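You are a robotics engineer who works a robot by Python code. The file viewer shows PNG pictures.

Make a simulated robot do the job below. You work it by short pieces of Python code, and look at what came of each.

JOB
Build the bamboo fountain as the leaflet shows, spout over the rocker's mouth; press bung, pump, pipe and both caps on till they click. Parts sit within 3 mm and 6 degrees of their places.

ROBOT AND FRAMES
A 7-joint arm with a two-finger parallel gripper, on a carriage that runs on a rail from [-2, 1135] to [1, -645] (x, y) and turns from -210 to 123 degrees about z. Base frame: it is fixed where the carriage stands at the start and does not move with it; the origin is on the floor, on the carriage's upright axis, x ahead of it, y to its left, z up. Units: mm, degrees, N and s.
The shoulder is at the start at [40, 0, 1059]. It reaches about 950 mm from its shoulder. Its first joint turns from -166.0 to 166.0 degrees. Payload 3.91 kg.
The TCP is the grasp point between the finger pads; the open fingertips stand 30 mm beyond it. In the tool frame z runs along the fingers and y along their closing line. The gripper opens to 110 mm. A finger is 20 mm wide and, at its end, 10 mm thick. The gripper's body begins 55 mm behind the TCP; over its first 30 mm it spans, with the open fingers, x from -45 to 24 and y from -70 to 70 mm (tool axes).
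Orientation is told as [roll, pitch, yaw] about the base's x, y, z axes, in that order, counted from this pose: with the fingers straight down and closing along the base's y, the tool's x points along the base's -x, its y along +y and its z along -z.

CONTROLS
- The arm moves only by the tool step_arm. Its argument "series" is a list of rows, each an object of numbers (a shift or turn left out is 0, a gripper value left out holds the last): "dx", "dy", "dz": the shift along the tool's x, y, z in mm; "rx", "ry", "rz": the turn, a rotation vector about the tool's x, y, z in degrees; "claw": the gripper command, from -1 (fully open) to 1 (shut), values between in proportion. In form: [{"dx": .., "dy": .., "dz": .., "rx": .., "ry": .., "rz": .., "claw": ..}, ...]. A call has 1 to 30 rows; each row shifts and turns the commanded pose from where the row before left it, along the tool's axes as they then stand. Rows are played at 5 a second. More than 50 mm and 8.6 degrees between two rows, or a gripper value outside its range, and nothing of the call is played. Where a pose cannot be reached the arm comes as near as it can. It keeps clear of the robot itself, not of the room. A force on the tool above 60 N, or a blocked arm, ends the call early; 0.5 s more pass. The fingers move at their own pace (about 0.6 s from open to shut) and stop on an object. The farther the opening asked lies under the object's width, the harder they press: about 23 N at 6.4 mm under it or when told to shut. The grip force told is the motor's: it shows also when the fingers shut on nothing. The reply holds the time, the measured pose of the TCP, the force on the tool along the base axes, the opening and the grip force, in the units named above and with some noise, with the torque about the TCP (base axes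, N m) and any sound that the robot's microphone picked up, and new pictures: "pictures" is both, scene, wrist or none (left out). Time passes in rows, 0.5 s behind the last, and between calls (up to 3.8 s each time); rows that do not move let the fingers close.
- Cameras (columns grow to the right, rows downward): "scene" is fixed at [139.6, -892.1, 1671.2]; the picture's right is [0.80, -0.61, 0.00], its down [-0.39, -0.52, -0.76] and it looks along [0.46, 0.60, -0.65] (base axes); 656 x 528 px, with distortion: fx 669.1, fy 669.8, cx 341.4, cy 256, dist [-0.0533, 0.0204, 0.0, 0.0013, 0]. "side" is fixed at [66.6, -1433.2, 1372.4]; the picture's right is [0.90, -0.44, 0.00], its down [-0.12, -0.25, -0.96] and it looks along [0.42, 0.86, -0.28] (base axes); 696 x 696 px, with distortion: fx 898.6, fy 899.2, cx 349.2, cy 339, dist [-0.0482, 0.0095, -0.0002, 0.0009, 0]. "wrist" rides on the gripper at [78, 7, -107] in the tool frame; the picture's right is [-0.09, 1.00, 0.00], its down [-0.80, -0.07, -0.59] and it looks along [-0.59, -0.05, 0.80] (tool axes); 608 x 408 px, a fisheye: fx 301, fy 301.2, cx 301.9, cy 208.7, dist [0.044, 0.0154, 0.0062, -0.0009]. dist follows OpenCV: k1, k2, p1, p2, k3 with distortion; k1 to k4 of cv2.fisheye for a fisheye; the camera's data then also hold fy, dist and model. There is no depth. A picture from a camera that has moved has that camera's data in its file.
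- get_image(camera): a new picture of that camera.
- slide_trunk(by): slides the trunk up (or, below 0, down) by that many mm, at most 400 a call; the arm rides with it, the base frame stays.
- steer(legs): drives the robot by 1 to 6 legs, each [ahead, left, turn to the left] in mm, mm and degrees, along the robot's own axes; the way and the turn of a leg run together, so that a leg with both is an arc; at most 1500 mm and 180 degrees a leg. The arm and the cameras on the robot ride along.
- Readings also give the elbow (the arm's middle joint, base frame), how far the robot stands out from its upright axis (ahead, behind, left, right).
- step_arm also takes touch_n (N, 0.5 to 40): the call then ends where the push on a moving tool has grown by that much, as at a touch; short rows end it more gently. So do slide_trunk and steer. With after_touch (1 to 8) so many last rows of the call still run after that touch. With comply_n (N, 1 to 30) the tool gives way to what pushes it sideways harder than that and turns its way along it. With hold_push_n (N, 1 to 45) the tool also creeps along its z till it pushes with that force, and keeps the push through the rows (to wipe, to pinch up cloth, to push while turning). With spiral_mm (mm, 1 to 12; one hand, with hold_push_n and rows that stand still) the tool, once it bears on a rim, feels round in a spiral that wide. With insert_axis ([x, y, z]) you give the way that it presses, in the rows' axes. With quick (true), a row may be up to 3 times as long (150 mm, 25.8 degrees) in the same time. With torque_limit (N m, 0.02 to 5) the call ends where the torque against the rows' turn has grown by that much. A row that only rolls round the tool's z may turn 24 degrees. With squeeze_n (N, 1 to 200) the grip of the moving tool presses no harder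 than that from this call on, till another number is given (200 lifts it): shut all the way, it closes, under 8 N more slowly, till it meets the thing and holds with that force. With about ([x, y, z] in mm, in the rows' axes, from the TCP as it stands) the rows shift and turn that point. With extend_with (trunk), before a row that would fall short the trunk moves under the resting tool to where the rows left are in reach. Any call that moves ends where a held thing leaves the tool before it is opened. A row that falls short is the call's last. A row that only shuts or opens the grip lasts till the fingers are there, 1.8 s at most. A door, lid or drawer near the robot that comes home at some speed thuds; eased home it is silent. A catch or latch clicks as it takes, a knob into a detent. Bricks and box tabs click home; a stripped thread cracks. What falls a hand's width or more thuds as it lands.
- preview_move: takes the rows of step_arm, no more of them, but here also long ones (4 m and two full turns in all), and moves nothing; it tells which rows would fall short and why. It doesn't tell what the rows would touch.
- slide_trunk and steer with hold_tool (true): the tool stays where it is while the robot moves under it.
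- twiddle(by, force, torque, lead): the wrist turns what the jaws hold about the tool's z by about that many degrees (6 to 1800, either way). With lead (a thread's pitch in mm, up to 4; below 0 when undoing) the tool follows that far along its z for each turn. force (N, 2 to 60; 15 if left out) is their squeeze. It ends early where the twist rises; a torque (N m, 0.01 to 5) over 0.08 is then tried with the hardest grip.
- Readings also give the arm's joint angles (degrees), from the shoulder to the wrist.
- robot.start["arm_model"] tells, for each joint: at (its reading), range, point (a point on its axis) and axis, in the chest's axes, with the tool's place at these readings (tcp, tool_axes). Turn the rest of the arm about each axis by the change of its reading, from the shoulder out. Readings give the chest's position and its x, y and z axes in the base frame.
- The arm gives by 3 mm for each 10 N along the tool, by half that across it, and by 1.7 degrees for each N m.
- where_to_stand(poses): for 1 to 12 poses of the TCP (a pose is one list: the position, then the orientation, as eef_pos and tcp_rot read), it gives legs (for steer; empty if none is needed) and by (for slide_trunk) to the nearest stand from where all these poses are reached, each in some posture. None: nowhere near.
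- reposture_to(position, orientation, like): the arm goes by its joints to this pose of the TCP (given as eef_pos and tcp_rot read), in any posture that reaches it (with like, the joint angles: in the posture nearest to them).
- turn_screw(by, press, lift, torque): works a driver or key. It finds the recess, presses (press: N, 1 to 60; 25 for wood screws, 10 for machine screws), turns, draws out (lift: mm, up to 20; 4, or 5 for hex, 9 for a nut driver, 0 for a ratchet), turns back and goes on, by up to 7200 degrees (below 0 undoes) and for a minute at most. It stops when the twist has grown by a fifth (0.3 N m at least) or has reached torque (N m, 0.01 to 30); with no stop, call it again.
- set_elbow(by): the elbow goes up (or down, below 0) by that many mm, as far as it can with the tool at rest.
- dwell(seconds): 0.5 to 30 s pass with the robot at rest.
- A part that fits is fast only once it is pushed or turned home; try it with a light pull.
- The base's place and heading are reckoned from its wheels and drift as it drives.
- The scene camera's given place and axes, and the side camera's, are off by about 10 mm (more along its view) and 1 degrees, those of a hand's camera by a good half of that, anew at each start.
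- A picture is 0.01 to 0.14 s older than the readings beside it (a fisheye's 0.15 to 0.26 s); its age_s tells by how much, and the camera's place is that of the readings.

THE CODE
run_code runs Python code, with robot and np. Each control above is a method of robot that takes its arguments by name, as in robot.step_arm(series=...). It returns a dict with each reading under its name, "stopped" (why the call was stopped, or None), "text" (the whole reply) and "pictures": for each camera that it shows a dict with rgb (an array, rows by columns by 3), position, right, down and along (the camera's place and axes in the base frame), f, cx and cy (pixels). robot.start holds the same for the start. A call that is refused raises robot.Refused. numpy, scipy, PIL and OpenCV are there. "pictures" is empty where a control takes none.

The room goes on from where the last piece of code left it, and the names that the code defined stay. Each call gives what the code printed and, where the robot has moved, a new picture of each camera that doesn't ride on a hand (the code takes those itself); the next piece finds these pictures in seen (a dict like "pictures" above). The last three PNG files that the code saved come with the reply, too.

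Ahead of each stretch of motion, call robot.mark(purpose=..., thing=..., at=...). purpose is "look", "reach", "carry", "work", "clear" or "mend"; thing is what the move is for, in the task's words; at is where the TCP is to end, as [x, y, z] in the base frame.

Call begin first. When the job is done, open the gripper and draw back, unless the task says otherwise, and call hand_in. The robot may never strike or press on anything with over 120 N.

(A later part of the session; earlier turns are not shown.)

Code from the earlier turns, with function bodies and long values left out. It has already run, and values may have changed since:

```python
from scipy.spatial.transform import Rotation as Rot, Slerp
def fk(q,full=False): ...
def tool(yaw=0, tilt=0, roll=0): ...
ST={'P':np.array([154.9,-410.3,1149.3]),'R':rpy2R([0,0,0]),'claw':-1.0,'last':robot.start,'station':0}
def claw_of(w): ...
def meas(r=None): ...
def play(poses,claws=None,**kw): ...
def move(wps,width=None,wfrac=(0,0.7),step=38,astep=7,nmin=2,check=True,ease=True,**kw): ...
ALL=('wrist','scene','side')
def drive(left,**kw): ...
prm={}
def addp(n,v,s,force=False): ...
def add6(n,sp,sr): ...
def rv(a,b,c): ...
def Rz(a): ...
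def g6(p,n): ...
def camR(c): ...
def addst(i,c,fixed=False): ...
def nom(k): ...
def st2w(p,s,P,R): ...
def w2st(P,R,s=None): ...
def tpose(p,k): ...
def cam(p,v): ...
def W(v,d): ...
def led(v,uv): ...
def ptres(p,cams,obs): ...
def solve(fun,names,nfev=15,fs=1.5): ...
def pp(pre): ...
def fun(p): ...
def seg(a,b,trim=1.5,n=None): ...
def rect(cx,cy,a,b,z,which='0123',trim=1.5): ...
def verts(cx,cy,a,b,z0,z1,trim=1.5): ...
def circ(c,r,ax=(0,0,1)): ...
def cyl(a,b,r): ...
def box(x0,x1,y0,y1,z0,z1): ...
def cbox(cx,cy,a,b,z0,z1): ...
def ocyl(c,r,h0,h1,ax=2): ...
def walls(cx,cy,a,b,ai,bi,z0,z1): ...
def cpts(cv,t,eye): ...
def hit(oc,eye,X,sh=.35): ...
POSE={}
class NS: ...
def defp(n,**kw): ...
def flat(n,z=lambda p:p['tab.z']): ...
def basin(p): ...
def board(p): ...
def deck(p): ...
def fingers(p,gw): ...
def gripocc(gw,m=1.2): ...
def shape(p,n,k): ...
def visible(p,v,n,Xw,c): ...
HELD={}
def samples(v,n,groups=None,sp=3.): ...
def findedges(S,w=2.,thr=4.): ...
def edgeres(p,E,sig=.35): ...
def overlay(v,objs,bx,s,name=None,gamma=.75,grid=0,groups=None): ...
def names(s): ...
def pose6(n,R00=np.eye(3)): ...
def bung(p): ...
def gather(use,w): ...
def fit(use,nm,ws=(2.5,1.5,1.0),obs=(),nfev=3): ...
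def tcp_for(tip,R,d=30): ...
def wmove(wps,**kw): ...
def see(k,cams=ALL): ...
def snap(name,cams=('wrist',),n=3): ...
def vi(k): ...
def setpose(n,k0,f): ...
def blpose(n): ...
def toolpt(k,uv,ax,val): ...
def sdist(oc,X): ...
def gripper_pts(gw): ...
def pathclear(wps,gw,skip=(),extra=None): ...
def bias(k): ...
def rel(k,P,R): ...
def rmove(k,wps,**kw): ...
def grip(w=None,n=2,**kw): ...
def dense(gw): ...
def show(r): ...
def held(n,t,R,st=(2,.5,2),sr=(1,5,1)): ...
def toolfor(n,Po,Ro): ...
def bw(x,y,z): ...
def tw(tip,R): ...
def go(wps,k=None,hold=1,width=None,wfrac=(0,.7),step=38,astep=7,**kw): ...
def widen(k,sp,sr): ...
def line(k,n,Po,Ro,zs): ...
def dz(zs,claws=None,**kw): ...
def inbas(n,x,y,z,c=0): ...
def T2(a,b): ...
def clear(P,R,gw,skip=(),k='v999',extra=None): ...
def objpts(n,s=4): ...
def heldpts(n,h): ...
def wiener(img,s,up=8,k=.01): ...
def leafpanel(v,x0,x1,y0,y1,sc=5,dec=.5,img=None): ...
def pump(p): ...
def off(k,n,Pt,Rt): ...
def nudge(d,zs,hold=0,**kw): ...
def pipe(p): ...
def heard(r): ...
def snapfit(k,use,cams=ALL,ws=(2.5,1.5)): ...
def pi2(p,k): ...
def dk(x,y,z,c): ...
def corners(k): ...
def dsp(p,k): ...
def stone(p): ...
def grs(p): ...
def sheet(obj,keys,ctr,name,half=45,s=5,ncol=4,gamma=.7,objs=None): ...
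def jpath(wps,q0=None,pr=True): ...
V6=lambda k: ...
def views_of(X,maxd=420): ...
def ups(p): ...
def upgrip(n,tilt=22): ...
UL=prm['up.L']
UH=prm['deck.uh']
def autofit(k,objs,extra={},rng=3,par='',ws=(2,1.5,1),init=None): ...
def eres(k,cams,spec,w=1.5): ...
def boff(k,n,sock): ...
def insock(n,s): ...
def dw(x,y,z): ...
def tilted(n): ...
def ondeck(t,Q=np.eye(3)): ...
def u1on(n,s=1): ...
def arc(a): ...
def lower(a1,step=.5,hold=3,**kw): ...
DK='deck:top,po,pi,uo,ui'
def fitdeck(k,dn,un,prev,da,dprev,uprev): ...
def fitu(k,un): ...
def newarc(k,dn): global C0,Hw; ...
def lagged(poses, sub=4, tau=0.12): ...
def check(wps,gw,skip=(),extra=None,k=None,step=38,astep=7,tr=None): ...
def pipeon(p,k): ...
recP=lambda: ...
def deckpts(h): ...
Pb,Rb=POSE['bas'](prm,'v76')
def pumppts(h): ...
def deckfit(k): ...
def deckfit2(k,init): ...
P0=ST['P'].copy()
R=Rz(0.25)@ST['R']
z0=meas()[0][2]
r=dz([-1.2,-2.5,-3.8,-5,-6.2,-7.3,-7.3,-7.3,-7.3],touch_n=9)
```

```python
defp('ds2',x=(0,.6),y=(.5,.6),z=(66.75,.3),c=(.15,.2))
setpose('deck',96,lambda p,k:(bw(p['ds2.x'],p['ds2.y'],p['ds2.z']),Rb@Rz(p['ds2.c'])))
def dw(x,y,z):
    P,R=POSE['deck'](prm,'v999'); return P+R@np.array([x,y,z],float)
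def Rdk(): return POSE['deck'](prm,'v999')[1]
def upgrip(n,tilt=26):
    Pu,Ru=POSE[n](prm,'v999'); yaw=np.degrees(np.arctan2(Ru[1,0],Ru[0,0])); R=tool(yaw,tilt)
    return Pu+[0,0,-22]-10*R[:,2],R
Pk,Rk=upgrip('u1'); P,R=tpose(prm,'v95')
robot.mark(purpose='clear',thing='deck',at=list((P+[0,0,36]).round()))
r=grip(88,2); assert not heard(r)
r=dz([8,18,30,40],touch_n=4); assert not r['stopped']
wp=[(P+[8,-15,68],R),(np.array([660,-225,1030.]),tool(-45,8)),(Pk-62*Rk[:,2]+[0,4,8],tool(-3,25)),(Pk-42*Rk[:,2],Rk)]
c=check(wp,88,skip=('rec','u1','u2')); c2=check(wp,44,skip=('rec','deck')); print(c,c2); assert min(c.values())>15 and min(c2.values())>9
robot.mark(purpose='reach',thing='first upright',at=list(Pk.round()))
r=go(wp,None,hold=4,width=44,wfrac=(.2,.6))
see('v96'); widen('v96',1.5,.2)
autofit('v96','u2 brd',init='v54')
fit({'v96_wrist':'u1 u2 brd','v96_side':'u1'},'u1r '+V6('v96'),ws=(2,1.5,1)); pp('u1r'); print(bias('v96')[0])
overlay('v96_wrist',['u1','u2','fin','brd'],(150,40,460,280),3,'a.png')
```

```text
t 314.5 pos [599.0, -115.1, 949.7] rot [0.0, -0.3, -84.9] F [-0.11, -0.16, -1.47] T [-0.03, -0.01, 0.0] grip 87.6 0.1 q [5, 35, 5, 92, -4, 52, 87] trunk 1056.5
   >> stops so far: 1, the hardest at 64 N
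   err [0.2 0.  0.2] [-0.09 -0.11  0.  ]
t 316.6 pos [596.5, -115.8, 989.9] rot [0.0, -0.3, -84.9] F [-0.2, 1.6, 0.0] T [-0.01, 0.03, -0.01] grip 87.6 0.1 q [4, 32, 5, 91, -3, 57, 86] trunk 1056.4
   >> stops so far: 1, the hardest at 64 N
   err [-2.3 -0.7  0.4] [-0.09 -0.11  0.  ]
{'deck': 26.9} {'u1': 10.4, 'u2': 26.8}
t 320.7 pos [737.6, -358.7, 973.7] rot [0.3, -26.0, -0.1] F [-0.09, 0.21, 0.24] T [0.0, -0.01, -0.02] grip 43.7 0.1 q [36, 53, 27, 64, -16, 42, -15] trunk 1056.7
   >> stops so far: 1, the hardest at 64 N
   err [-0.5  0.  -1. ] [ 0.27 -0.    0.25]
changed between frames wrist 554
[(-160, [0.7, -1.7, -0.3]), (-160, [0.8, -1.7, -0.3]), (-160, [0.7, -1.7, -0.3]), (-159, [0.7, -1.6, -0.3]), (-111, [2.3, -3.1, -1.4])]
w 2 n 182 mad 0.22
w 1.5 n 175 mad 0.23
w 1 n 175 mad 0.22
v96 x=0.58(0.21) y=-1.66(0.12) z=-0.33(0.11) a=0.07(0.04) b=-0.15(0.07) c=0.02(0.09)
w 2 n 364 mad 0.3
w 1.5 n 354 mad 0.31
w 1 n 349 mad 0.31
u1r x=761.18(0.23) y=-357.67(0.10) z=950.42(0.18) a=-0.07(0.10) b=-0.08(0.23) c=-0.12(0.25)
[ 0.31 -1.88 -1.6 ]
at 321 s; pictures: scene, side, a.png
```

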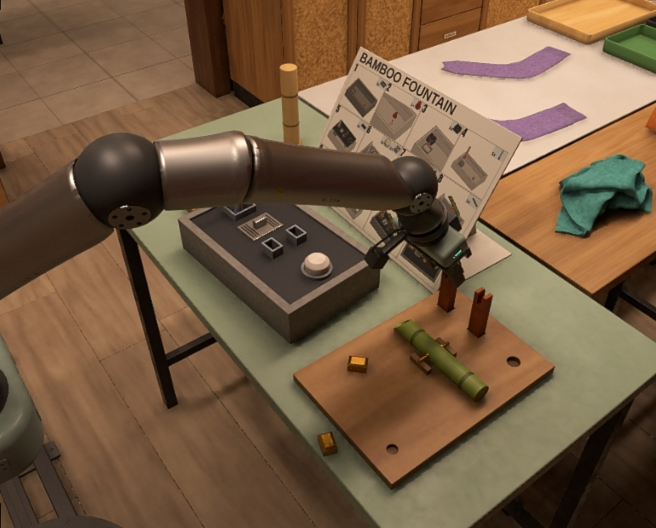

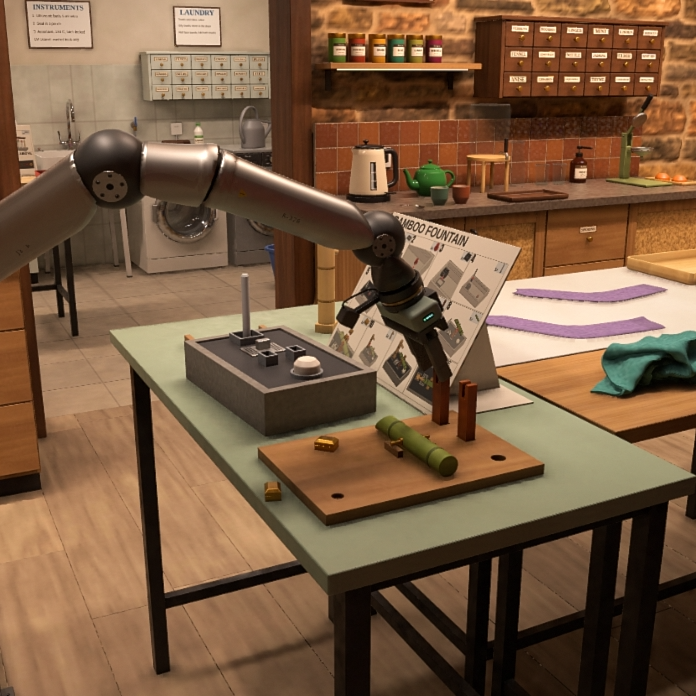

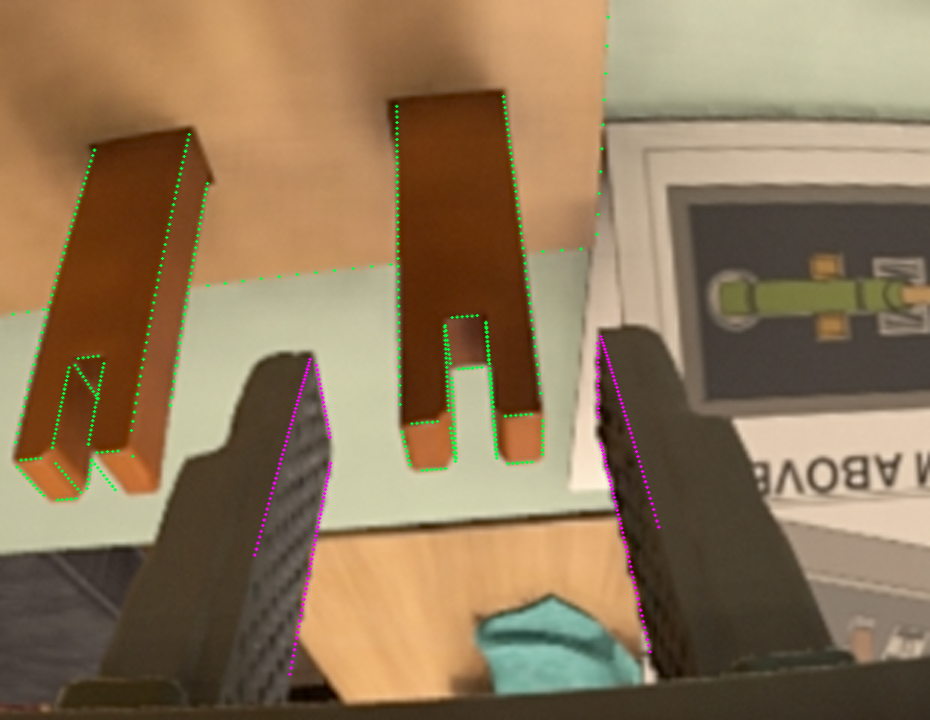

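```python
_see=see
def see(k,cams=ALL):
    for _ in range(2): robot.get_image(camera='wrist')
    return _see(k,cams)
def pickup_upright(n,kprev,k,h,objs,sock):
    Pk,Rk=upgrip(n)
    r=go([(Pk,Rk)],kprev,hold=2,step=14,width=33,touch_n=4); assert not r['stopped']
    see(k); widen(k,1.5,.2); autofit(k,objs,init=kprev,rng=0)
    P,R=tpose(prm,k); d=Rk.T@(P-Pk); print('grip error',d); assert abs(d[1])<1.3
    r=grip(None,2)
    Pu,Ru=POSE[n](prm,k)
    setpose(n,vi(k)+1,held(h,R.T@(Pu-P),R.T@Ru,st=(1,.4,1),sr=(.4,1,.4)))
    Pp,Rp=toolfor(h,sock+[0,0,UL+UH],Rdk())
    robot.mark(purpose='carry',thing={'u1':'first upright','u2':'second upright'}[n],at=list((Pp-[0,0,UH]).round()))
    r=dz([3,8,14],touch_n=8); assert not r['stopped']
    return P,R,Pp,Rp
sockF=dw(prm['deck.ux'],prm['deck.uy'],0); sockN=dw(-prm['deck.ux'],prm['deck.uy'],0)
P,R,Pp,Rp=pickup_upright('u1','v96','v97','h1c','u1 u2 brd',sockF)
wp=[(P+[-5,3,50],R),(P+[-25,25,100],R),(np.array([690,-250,1054.]),tool(2.5,26)),(Pp+[5,-12,32],Rp),(Pp+[0,0,8],Rp)]
c=check(wp,24,skip=('u1','rec')); c2=check(wp,24,skip=('u1','rec','brd'),extra=heldpts('u1','h1c'),tr='deck'); print(c,c2); assert min(c.values())>15 and min(c2.values())>6
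r=go(wp,'v97',hold=4)
see('v98'); HELD['v98']='u1'; widen('v98',1.5,.1)
autofit('v98','deck:uo,ui,ro,ri,po gr:ft,ht')
fit({'v98_wrist':'deck:uo,ui u1 gr:ft,ht','v98_scene':'u1:v,bot','v98_side':'u1:v,bot'},V6('v98')+' h1c',ws=(1.5,1.5,1)); pp('v98 h1c')
def boff(k,n,sock):
    Po,Ro=POSE[n](prm,k); b=Po+Ro@[0,0,-UL]; d=b-sock-[0,0,UH]; print(k,'bottom offset (world)',d,'rot',np.degrees(Rot.from_matrix(Rdk().T@Ro).as_rotvec())); return d
boff('v98','u1',sockF); eres('v98',['wrist','scene','side'],'deck:uo,ui u1:v,bot')
overlay('v98_wrist',['u1','deck'],(240,0,360,120),8,'a.png')
```

```text
t 322.9 pos [755.2, -355.6, 938.1] rot [-0.5, -26.0, 0.2] F [0.08, 0.18, 0.13] T [0.01, -0.03, -0.02] grip 32.5 0.0 q [34, 57, 25, 61, -17, 41, -14] trunk 1056.7
   >> stops so far: 1, the hardest at 64 N
   err [-1.7  1.5 -0.8] [-0.14 -0.08  0.27]
[(-313, [0.9, -1.6, 0.5])]
w 2 n 387 mad 0.34
w 1.5 n 383 mad 0.32
w 1 n 370 mad 0.33
v97 x=1.12(0.13) y=-1.59(0.02) z=0.40(0.06) a=0.07(0.02) b=-0.05(0.06) c=-0.17(0.07)
grip error [-0.38  1.16 -1.11]
t 323.7 pos [755.2, -355.8, 938.3] rot [-0.5, -26.0, 0.2] F [-0.02, -0.17, 0.24] T [-0.03, -0.01, 0.0] grip 23.5 23.2 q [34, 57, 25, 61, -17, 41, -14] trunk 1056.7
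   >> stops so far: 1, the hardest at 64 N
   err [-1.7  1.3 -0.6] [-0.14 -0.08  0.27]
t 324.7 pos [755.5, -356.8, 953.6] rot [-0.5, -26.2, 0.2] F [-0.1, 0.6, -0.8] T [0.01, 0.01, 0.03] grip 23.5 22.5 q [34, 56, 25, 60, -16, 42, -14] trunk 1056.7
   >> stops so far: 1, the hardest at 64 N
   err [-1.4  0.3  0.7] [-0.14 -0.28  0.27]
deck [40, 40, 40, 40, 40, 40, 40, 40, 40, 40, 40, 40, 40, 40, 40, 40, 40, 40, 40, 40, 40, 40, 40, 40, 40, 40, 40, 40, 40, 38, 34, 31, 28, 25, 21, 18, 15, 13, 12, 10, 10, 9]
{'u2': 34.2, 'leaf': 37.7} {'table': 23.1, 'leaf': 28.5, 'stone': 39.5, 'deck': 8.0}
t 328.0 pos [619.4, -116.7, 1026.1] rot [-0.1, -26.1, 5.1] F [0.12, -0.02, -0.29] T [-0.02, -0.03, 0.01] grip 23.5 22.5 q [23, 24, 26, 104, -16, 28, 6] trunk 1056.6
   >> stops so far: 1, the hardest at 64 N
   err [-2.   0.7  1.4] [ 0.16 -0.24  0.02]
[(-233, [1.1, -0.8, -1.5]), (-144, [-1.9, -1.1, -1.4]), (-120, [0.5, 1.7, -0.9]), (-92, [3.0, -0.5, 0.5]), (-70, [3.7, 2.1, -1.1])]
w 2 n 299 mad 0.43
w 1.5 n 299 mad 0.44
w 1 n 296 mad 0.42
v98 x=1.29(0.13) y=-1.15(0.08) z=-1.80(0.09) a=0.19(0.05) b=0.03(0.07) c=0.04(0.03)
w 1.5 n 321 mad 0.43
w 1.5 n 342 mad 0.36
w 1 n 350 mad 0.34
v98 x=1.63(0.14) y=-1.14(0.12) z=-2.10(0.12) a=0.19(0.07) b=0.08(0.08) c=0.02(0.05)
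h1c x=-9.96(0.17) y=-0.31(0.04) z=-8.37(0.21) a=0.51(0.13) b=0.63(0.13) c=0.23(0.19)
v98 bottom offset (world) [-0.42  1.17  7.7 ] rot [ 0.03  0.53 -0.5 ]
wrist deck:uo,ui 90 image minus model [0.08 0.01]
wrist u1:v,bot 97 image minus model [ 0.14 -0.21]
scene deck:uo,ui 33 image minus model [ 0.1  -0.18]
scene u1:v,bot 16 image minus model [0.36 0.23]
side deck:uo,ui 35 image minus model [0.37 0.1 ]
side u1:v,bot 28 image minus model [ 0.11 -0.2 ]
at 328 s; pictures: scene, side, a.png
```

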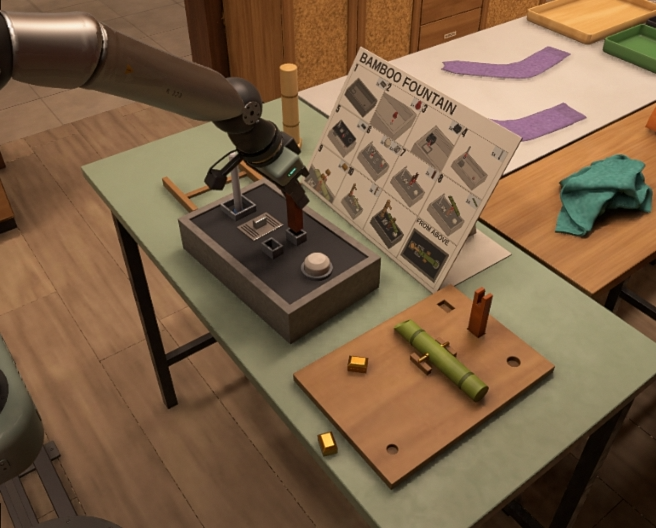

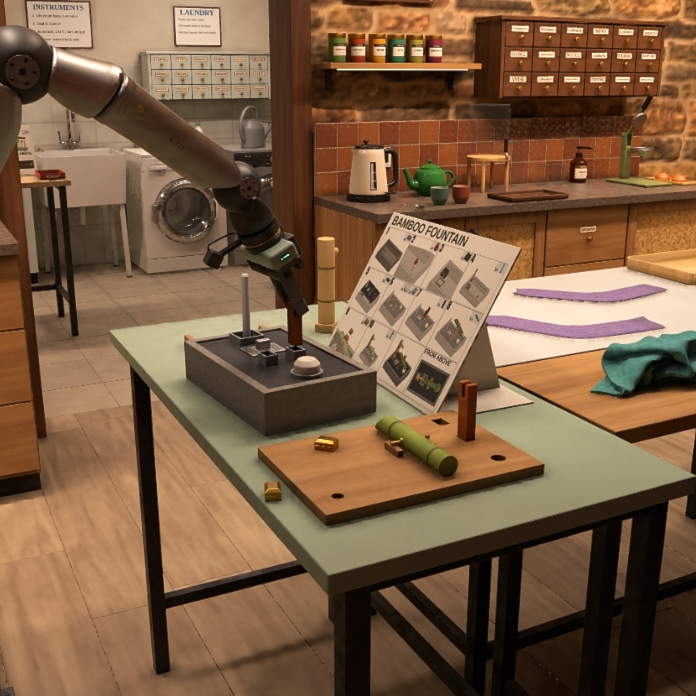

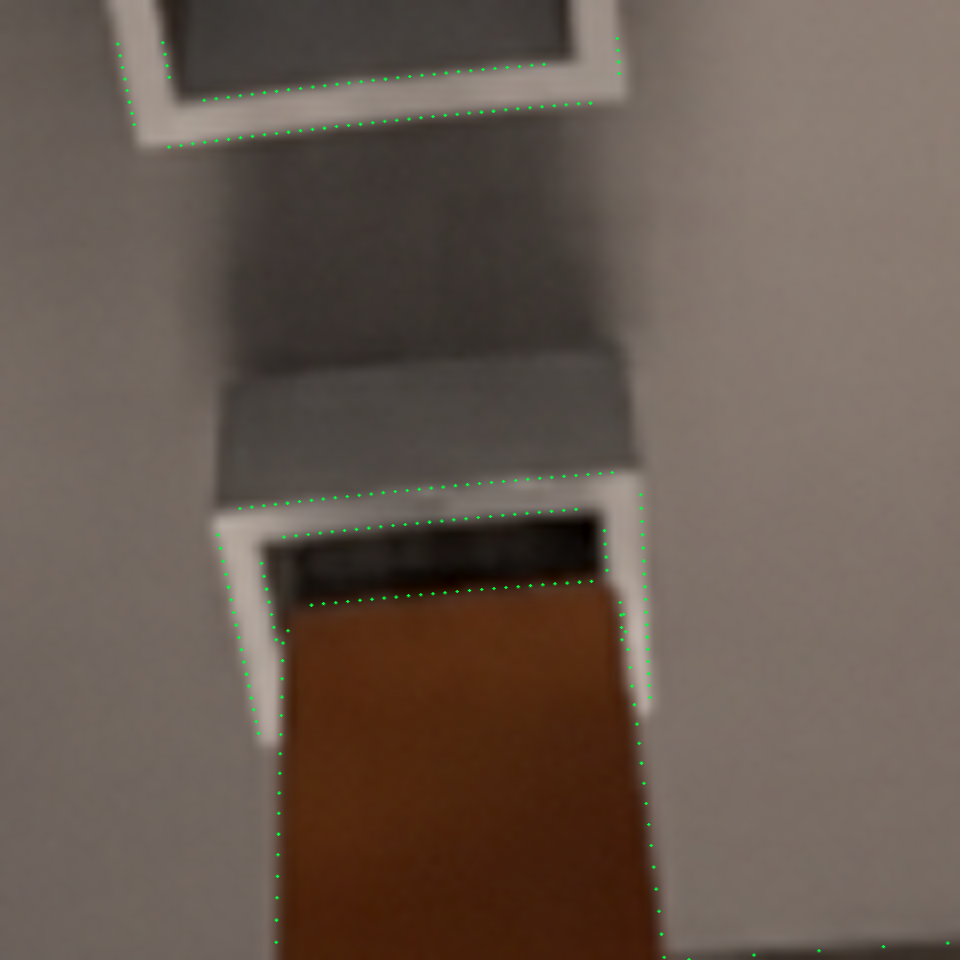

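```python
def sockcheck(k,n,h,sock,init):
    see(k); HELD[k]=n; widen(k,1.5,.1)
    for c in 'xyzabc': prm[k+'.'+c]=prm[init+'.'+c]
    fit({k+'_wrist':'deck:uo,ui gr:ft,ht',k+'_scene':n+':v',k+'_side':n+':v'},V6(k),ws=(2,1.5,1)); pp(k)
    return boff(k,n,sock)
r=nudge((0.1,-1.0),[-2,-4.5,-6],hold=3,touch_n=3)
d=sockcheck('v99','u1','h1c',sockF,'v98')
overlay('v99_wrist',['u1','deck'],(255,45,345,115),11,'a.png',gamma=.55)
```

```text
t 329.4 pos [620.6, -116.4, 1019.6] rot [-0.1, -26.1, 5.1] F [-0.11, -0.25, -0.37] T [-0.01, 0.01, 0.01] grip 23.5 22.8 q [23, 25, 26, 105, -17, 27, 6] trunk 1056.6
   >> stops so far: 1, the hardest at 64 N
   err [-0.9  2.   0.9] [ 0.16 -0.24  0.02]
w 2 n 216 mad 0.46
w 1.5 n 230 mad 0.42
w 1 n 227 mad 0.37
v99 x=1.29(0.12) y=-2.14(0.10) z=-2.85(0.11) a=0.23(0.07) b=0.06(0.08) c=0.05(0.05)
v99 bottom offset (world) [ 0.29 -0.07  0.29] rot [ 0.06  0.54 -0.47]
at 329 s; pictures: scene, side, a.png
```

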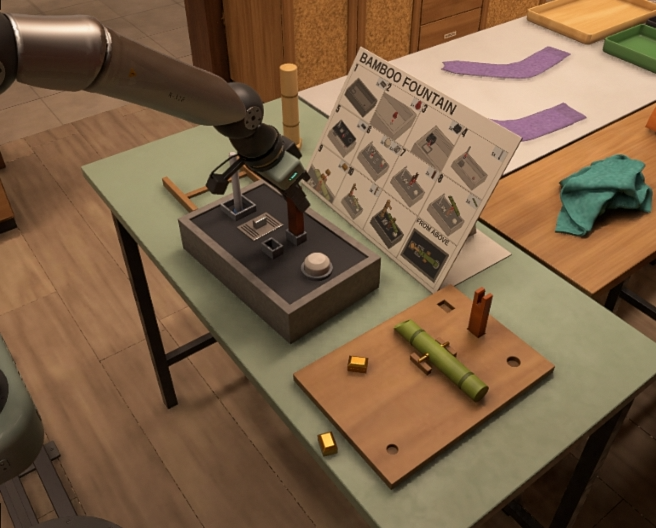

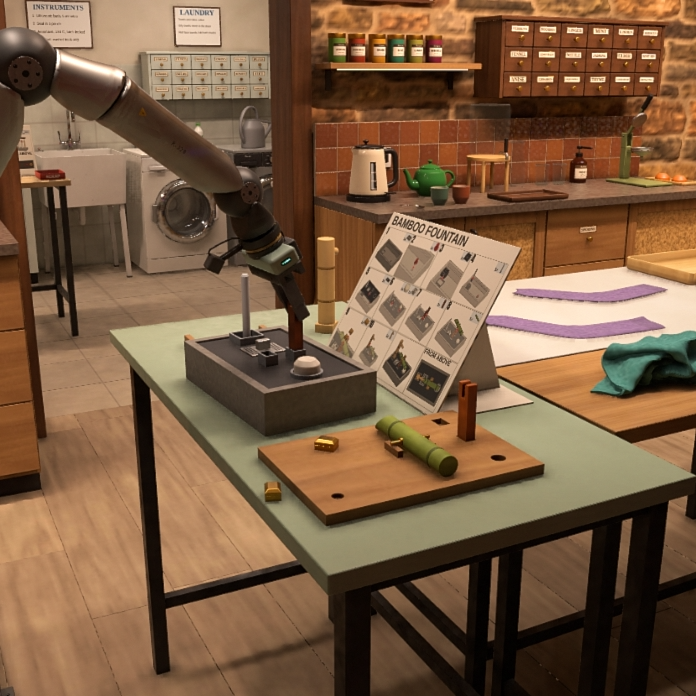

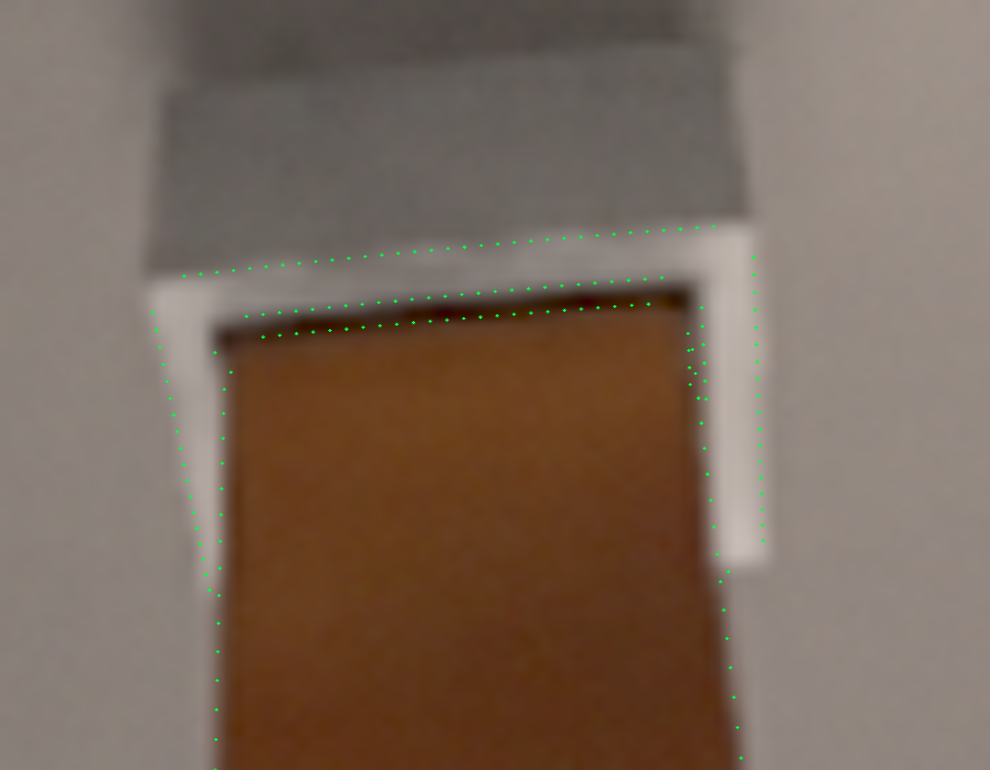

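```python
z0=meas()[0][2]
r=nudge((-0.2,0.05),[-1,-2.5,-4.5,-7,-10,-13,-15.5,-17.5,-19,-20.5],hold=2,touch_n=4); print('sank',z0-meas()[0][2])
d=sockcheck('v100','u1','h1c',sockF,'v99')
overlay('v100_wrist',['u1','deck'],(200,0,400,200),4,'a.png')
```

```text
t 332.3 pos [621.0, -117.6, 1000.8] rot [-0.1, -26.1, 5.1] F [-0.25, -0.01, 4.27] T [-0.01, 0.0, 0.0] grip 23.5 22.2 q [22, 26, 24, 106, -18, 25, 7] trunk 1056.5
   >> stops so far: 1, the hardest at 64 N
   >> stopped in row 12: the force on the tool changed by as much as was asked; the commanded pose now lies on the row's line, as far along as the tool got
sank 18.800000000000068
changed between frames wrist 44005
w 2 n 151 mad 0.49
w 1.5 n 144 mad 0.43
w 1 n 142 mad 0.42
v100 x=0.85(0.13) y=-2.02(0.16) z=-1.31(0.20) a=-0.05(0.08) b=0.00(0.09) c=0.05(0.07)
v100 bottom offset (world) [ -0.35  -1.85 -16.85] rot [-0.21  0.48 -0.44]
at 332 s; pictures: scene, side, a.png
```

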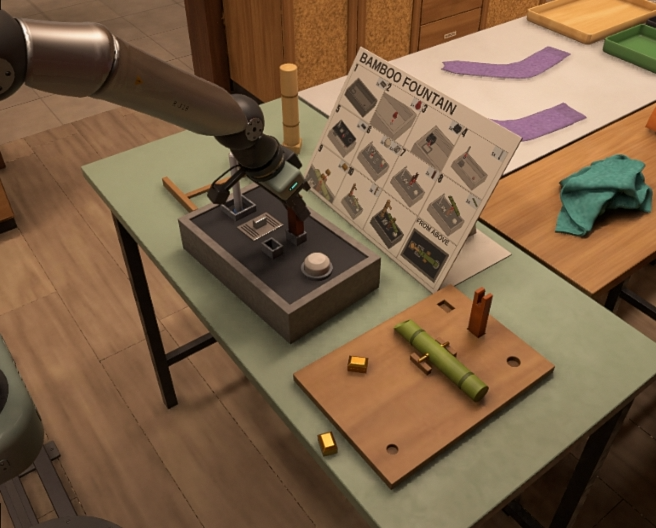

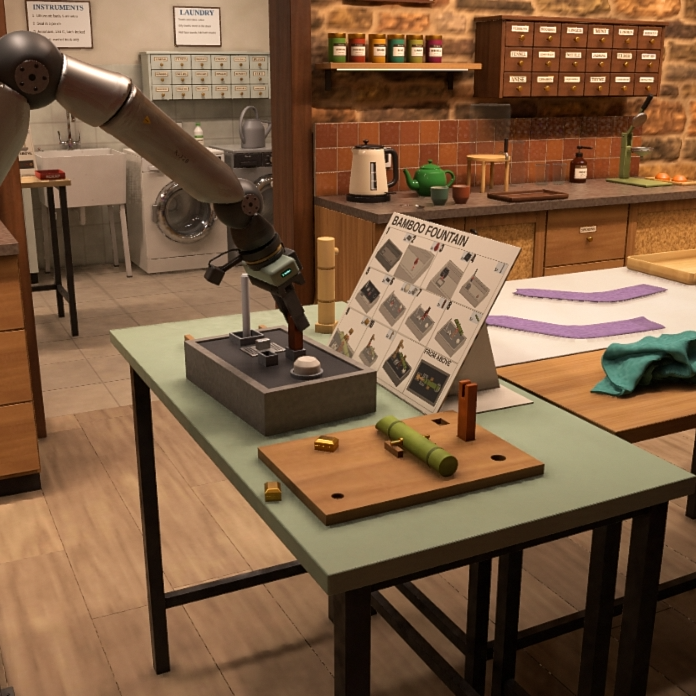

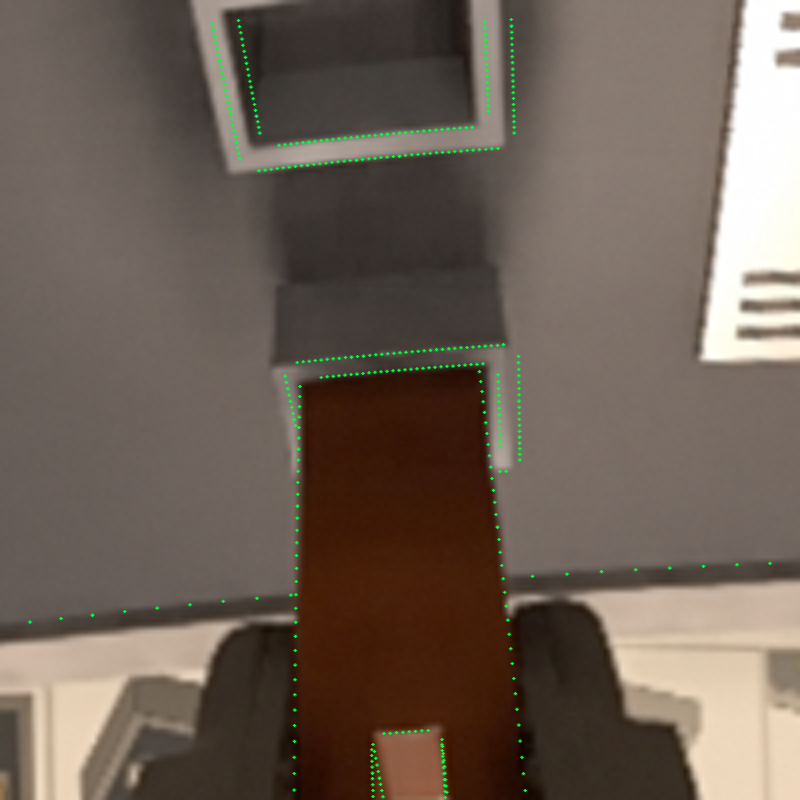

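```python
prm['v100.y']=-0.4; prm['v100.a']=.2
fit({'v100_wrist':'deck:uo,ui gr:ft,ht'},V6('v100'),ws=(2,1.5,1)); boff('v100','u1',sockF)
def insock(n,s):
    def f(p,k):
        P,R=POSE['deck'](p,k); t,Q=g6(p,n); return P+R@(np.array([s*p['deck.ux'],p['deck.uy'],0])+t+Q@[0,0,p['up.L']]),R@Q
    return f
setpose('u1',101,insock('u1s',1))
P,R=tpose(prm,'v100'); Pk,Rk=upgrip('u2')
back=[(P-60*R[:,2],R)]
robot.mark(purpose='clear',thing='first upright',at=list(back[0][0].round()))
r=grip(44,2)
r=go(back,'v100',hold=0,step=12,touch_n=3); assert not r['stopped'] and not heard(r)
wp=[(P-72*R[:,2]+[0,-20,0],R),(np.array([625,-220,1062.]),tool(4,26)),(Pk-75*Rk[:,2]+[-3,12,5],Rk),(Pk-42*Rk[:,2],Rk)]
c=check(wp,44,skip=('rec',),tr='u1'); print(c); assert c['u1']>14 and min(c.values())>8.5
robot.mark(purpose='reach',thing='second upright',at=list(Pk.round()))
r=go(wp,None,hold=4)
see('v101'); widen('v101',1.5,.2)
autofit('v101','u2 brd rec',init='v96'); print(bias('v101')[0])
overlay('v101_wrist',['u2','fin','brd','rec'],(150,40,460,280),3,'a.png')
fit({'v101_scene':'u1','v101_side':'u1'},'u1s',ws=(2,1.5)); pp('u1s')
sheet('u1',['v101_scene','v101_side'],sockF+[0,0,50],'b.png',half=45,s=6,ncol=2,objs=['u1'])
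```

```text
w 2 n 235 mad 0.56
w 1.5 n 237 mad 0.49
w 1 n 235 mad 0.46
v100 bottom offset (world) [ -0.25  -0.33 -17.21] rot [-0.03  0.47 -0.39]
t 333.0 pos [621.0, -117.6, 1000.8] rot [-0.1, -26.1, 5.1] F [-0.1, 0.15, -0.16] T [0.01, 0.02, -0.02] grip 44.4 0.0 q [22, 26, 24, 106, -18, 25, 7] trunk 1056.6
   >> stops so far: 1, the hardest at 64 N
   err [0. 0. 0.] [0. 0. 0.]
t 336.0 pos [593.9, -120.9, 1054.8] rot [-0.1, -26.1, 5.0] F [-0.3, 1.8, -0.1] T [0.01, -0.01, -0.04] grip 44.4 0.1 q [27, 19, 29, 108, -12, 30, 2] trunk 1056.6
   >> stops so far: 1, the hardest at 64 N
   err [-0.8 -0.9  0.1] [-0.   0.  -0.1]
u1 [24, 25, 26, 26, 27, 28, 28, 28, 27, 29, 34, 40, 40, 40, 40, 40, 40, 40, 40, 40, 40, 40, 40, 40, 40, 40, 40, 40, 40, 40, 40, 40, 40, 40, 40, 40, 40, 40, 40, 40, 40, 40]
{'u1': 24.1, 'u2': 9.8}
t 339.4 pos [738.1, -431.0, 972.9] rot [-0.2, -26.0, -0.7] F [0.14, 0.01, -0.16] T [0.0, -0.03, -0.04] grip 44.4 0.0 q [39, 58, 25, 53, -12, 48, -23] trunk 1056.8
   >> stops so far: 1, the hardest at 64 N
   err [-1.1 -1.2 -1.8] [-0.18  0.   -0.1 ]
[(-187, [0.7, -0.5, -0.4]), (-187, [0.7, -0.5, -0.4]), (-186, [0.7, -0.5, -0.4]), (-70, [0.7, -2.5, -0.3]), (-70, [0.7, -2.6, -0.2])]
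w 2 n 244 mad 0.41
w 1.5 n 233 mad 0.36
w 1 n 225 mad 0.34
v101 x=0.96(0.19) y=-0.64(0.06) z=-0.42(0.09) a=0.14(0.03) b=-0.06(0.07) c=0.04(0.07)
[ 0.33 -2.51 -1.24]
w 2 n 54 mad 0.34
w 1.5 n 53 mad 0.3
u1s x=0.19(0.33) y=-0.07(0.45) z=0.16(0.37) a=0.00(0.58) b=0.44(0.38) c=0.15(0.71)
at 339 s; pictures: scene, side, a.png, b.png
```

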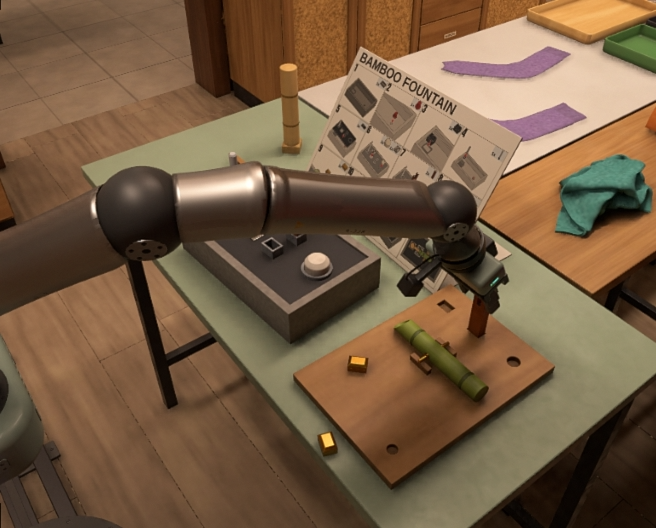

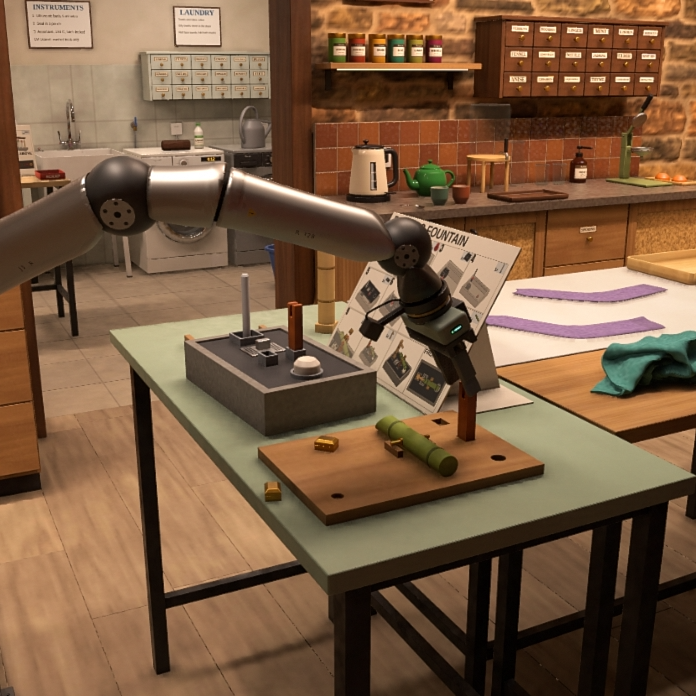

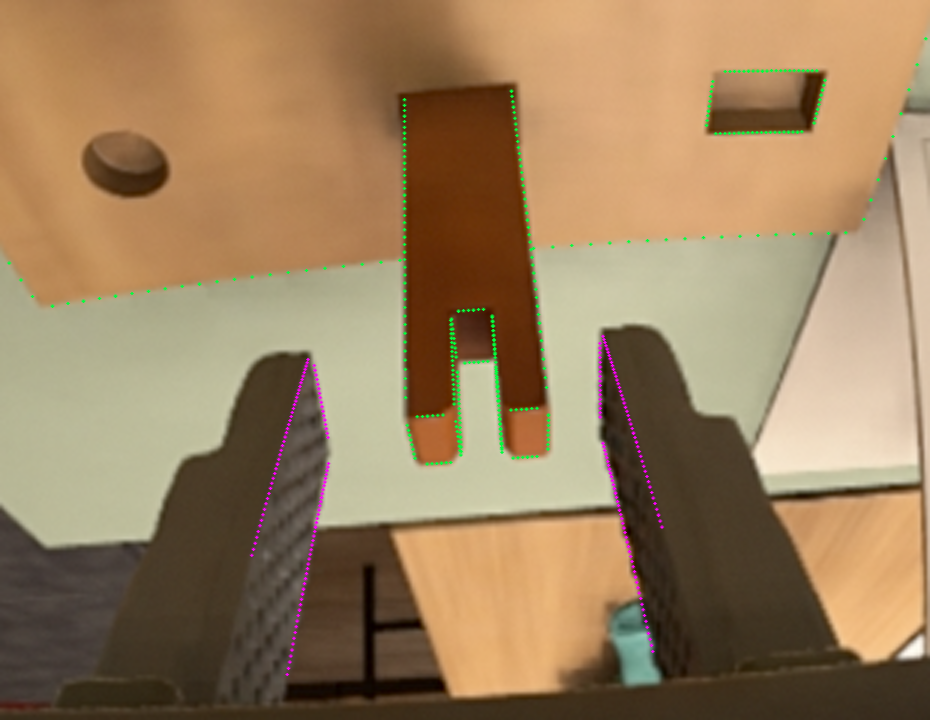

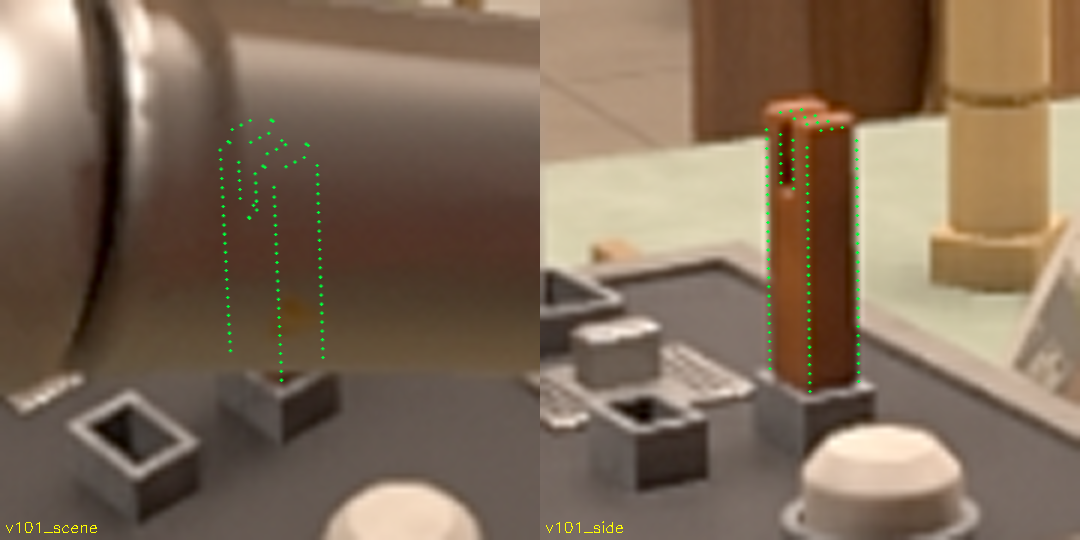

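```python
for c in 'xyzabc': prm['u1s.'+c]=0.
P,R,Pp,Rp=pickup_upright('u2','v101','v102','h2','u2 brd rec',sockN)
wp=[(P+[-5,3,50],R),(P+[-35,25,100],R),(np.array([625,-275,1056.]),tool(2.5,26)),(Pp+[0,-25,36],Rp),(Pp+[0,0,8],Rp)]
c=check(wp,24,skip=('u2','rec')); c2=check(wp,24,skip=('u2','rec','brd'),extra=heldpts('u2','h2'),tr='deck'); print(c,c2); assert min(c.values())>12 and min(c2.values())>6
r=go(wp,'v102',hold=5)
see('v103'); HELD['v103']='u2'; widen('v103',1.5,.1)
autofit('v103','deck:uo,ui,ro,ri,po gr:ft,ht')
fit({'v103_wrist':'deck:uo,ui,ro u2 gr:ft,ht','v103_scene':'u2:v,bot','v103_side':'u2:v,bot'},V6('v103')+' h2',ws=(1.5,1.5,1)); pp('v103 h2')
boff('v103','u2',sockN); eres('v103',['wrist','scene','side'],'deck:uo,ui u2:v,bot')
overlay('v103_wrist',['u1','u2','deck'],(240,0,360,120),8,'a.png')
```

```text
t 341.6 pos [756.8, -428.9, 937.1] rot [-0.2, -26.0, -0.7] F [0.26, -0.42, -0.22] T [0.03, 0.0, -0.01] grip 33.7 0.1 q [36, 63, 24, 48, -12, 48, -23] trunk 1056.8
   >> stops so far: 1, the hardest at 64 N
   err [-0.5 -1.4 -1.1] [-0.24 -0.1  -0.13]
[(-211, [0.8, -1.4, 0.2])]
w 2 n 265 mad 0.43
w 1.5 n 262 mad 0.45
w 1 n 256 mad 0.44
v102 x=0.86(0.15) y=-1.40(0.02) z=0.12(0.06) a=0.15(0.02) b=-0.06(0.06) c=0.13(0.07)
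grip error [-0.51 -0.08 -0.22]
t 342.4 pos [756.9, -428.9, 936.9] rot [-0.2, -26.0, -0.7] F [-0.15, -0.05, 0.09] T [0.0, 0.0, 0.02] grip 23.5 23.1 q [36, 63, 24, 48, -12, 48, -23] trunk 1056.8
   >> stops so far: 1, the hardest at 64 N
   err [-0.4 -1.4 -1.3] [-0.24 -0.1  -0.13]
t 343.6 pos [756.8, -427.7, 951.4] rot [-0.2, -26.0, -0.7] F [0.3, 0.4, -1.1] T [0.0, -0.01, 0.0] grip 23.5 22.3 q [36, 62, 24, 47, -12, 49, -23] trunk 1056.8
   >> stops so far: 1, the hardest at 64 N
   err [-0.5 -0.2 -0.8] [-0.24 -0.1  -0.13]
deck [40, 40, 40, 40, 40, 40, 40, 40, 40, 40, 40, 40, 40, 40, 40, 40, 40, 40, 40, 40, 40, 40, 40, 40, 40, 40, 40, 40, 40, 40, 40, 40, 40, 40, 40, 40, 39, 34, 29, 25, 22, 18, 15, 13, 12, 11, 10, 9]
{'u1': 26.0} {'table': 23.1, 'stone': 29.7, 'deck': 8.0, 'u1': 36.3}
t 347.5 pos [566.8, -121.2, 1022.7] rot [0.0, -26.1, 5.3] F [-0.05, -0.3, -0.14] T [-0.04, 0.0, 0.02] grip 23.5 23.1 q [28, 18, 28, 115, -12, 24, 2] trunk 1058.4
   >> stops so far: 1, the hardest at 64 N
   err [-2.9  0.2 -1.6] [ 0.06 -0.12  0.08]
[(-206, [0.9, -0.8, -0.5]), (-205, [0.9, -0.8, -0.6]), (-141, [-0.4, 1.0, 0.8]), (-123, [-2.1, -1.1, -0.5]), (-88, [-2.8, 1.5, -0.0])]
w 2 n 267 mad 0.41
w 1.5 n 267 mad 0.41
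w 1 n 266 mad 0.4
v103 x=1.11(0.13) y=-1.28(0.10) z=-0.96(0.11) a=0.24(0.05) b=-0.00(0.07) c=0.04(0.04)
w 1.5 n 388 mad 0.46
w 1.5 n 396 mad 0.48
w 1 n 377 mad 0.44
v103 x=1.42(0.14) y=-1.13(0.12) z=-1.22(0.13) a=0.15(0.06) b=0.03(0.08) c=0.05(0.05)
h2 x=-9.43(0.16) y=-0.11(0.04) z=-9.20(0.20) a=-0.26(0.12) b=0.45(0.13) c=-0.49(0.19)
v103 bottom offset (world) [-2.18  1.56  5.73] rot [0.33 0.56 0.7 ]
wrist deck:uo,ui 46 image minus model [0.05 0.04]
wrist u2:v,bot 93 image minus model [-0.06 -0.41]
scene deck:uo,ui 17 image minus model [ 0.21 -0.06]
scene u2:v,bot 15 image minus model [0.2  0.06]
side deck:uo,ui 21 image minus model [-0.17 -0.02]
side u2:v,bot 30 image minus model [0.26 0.07]
at 348 s; pictures: scene, side, a.png
```

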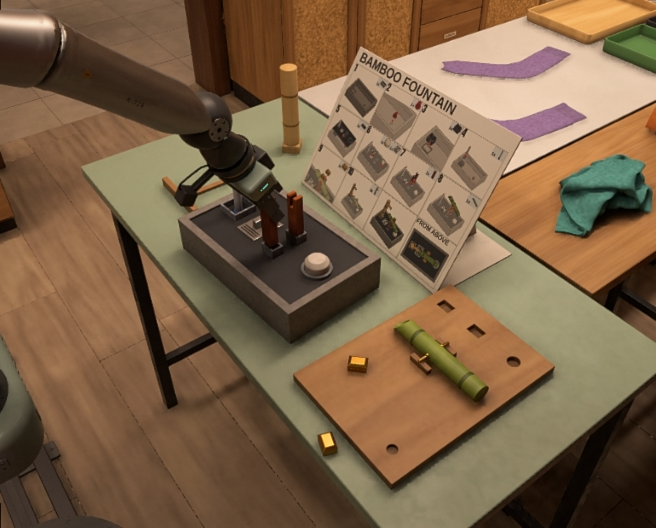

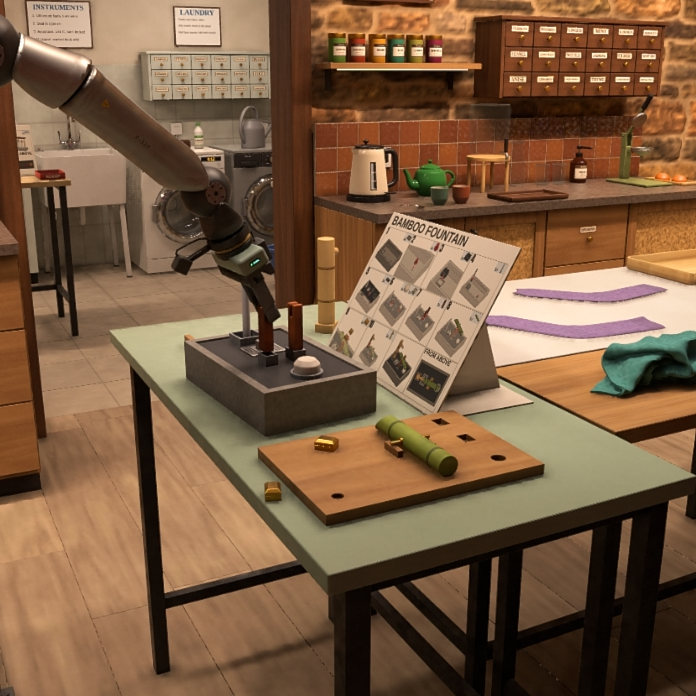

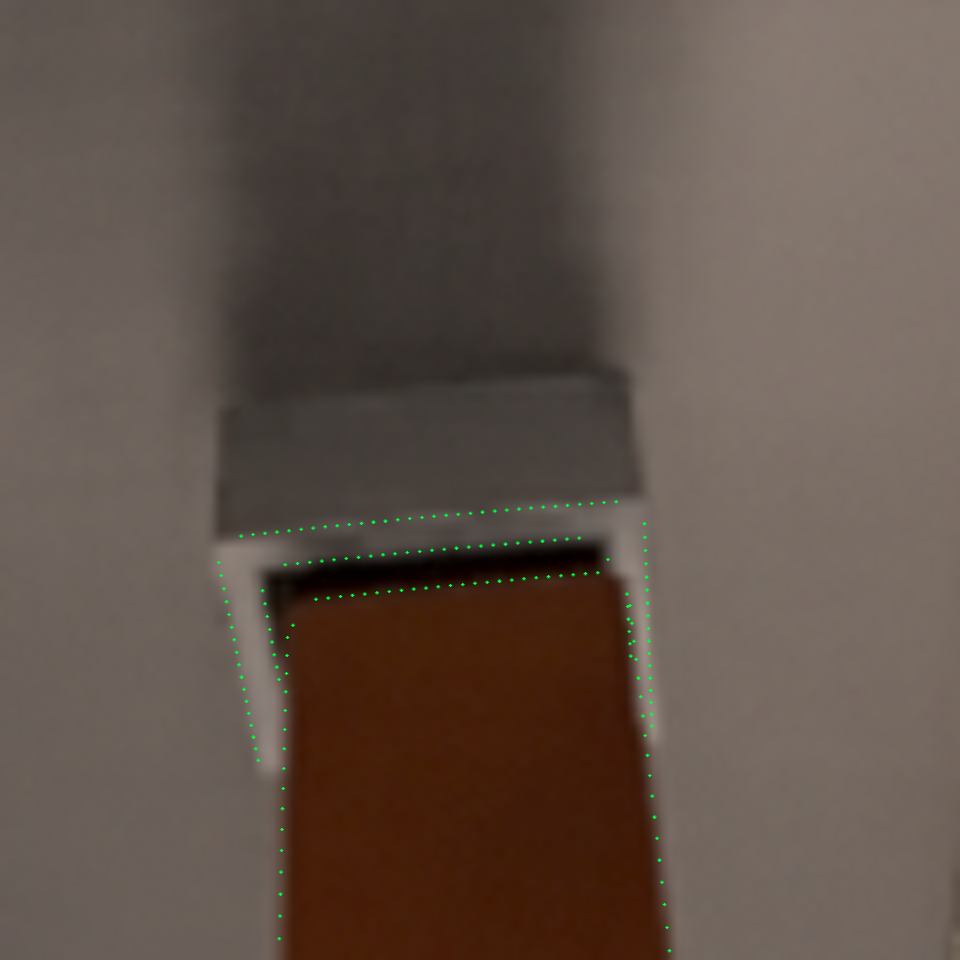

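```python
import inspect
robot.mark(purpose='carry',thing='second upright',at=[568.8,-122.7,999])
r=nudge((2.0,-1.5),[-1.5,-3,-4],hold=3,touch_n=3)
sockcheck('v104','u2','h2',sockN,'v103')
overlay('v104_wrist',['u2','deck','u1'],(255,45,345,115),10,'a.png');
```

```text
t 348.9 pos [570.7, -123.7, 1019.7] rot [0.0, -26.1, 5.3] F [-0.39, 0.14, -0.34] T [0.0, -0.02, -0.02] grip 23.5 23.2 q [28, 18, 28, 114, -12, 24, 2] trunk 1058.4
   >> stops so far: 1, the hardest at 64 N
   err [-1.  -0.8 -0.6] [ 0.06 -0.12  0.08]
w 2 n 200 mad 0.51
w 1.5 n 201 mad 0.51
w 1 n 196 mad 0.46
v104 x=0.54(0.13) y=-1.17(0.11) z=-1.26(0.16) a=0.15(0.07) b=-0.00(0.08) c=0.09(0.06)
v104 bottom offset (world) [ 0.41 -0.65  2.7 ] rot [0.28 0.53 0.69]
at 349 s; pictures: scene, side, a.png
```

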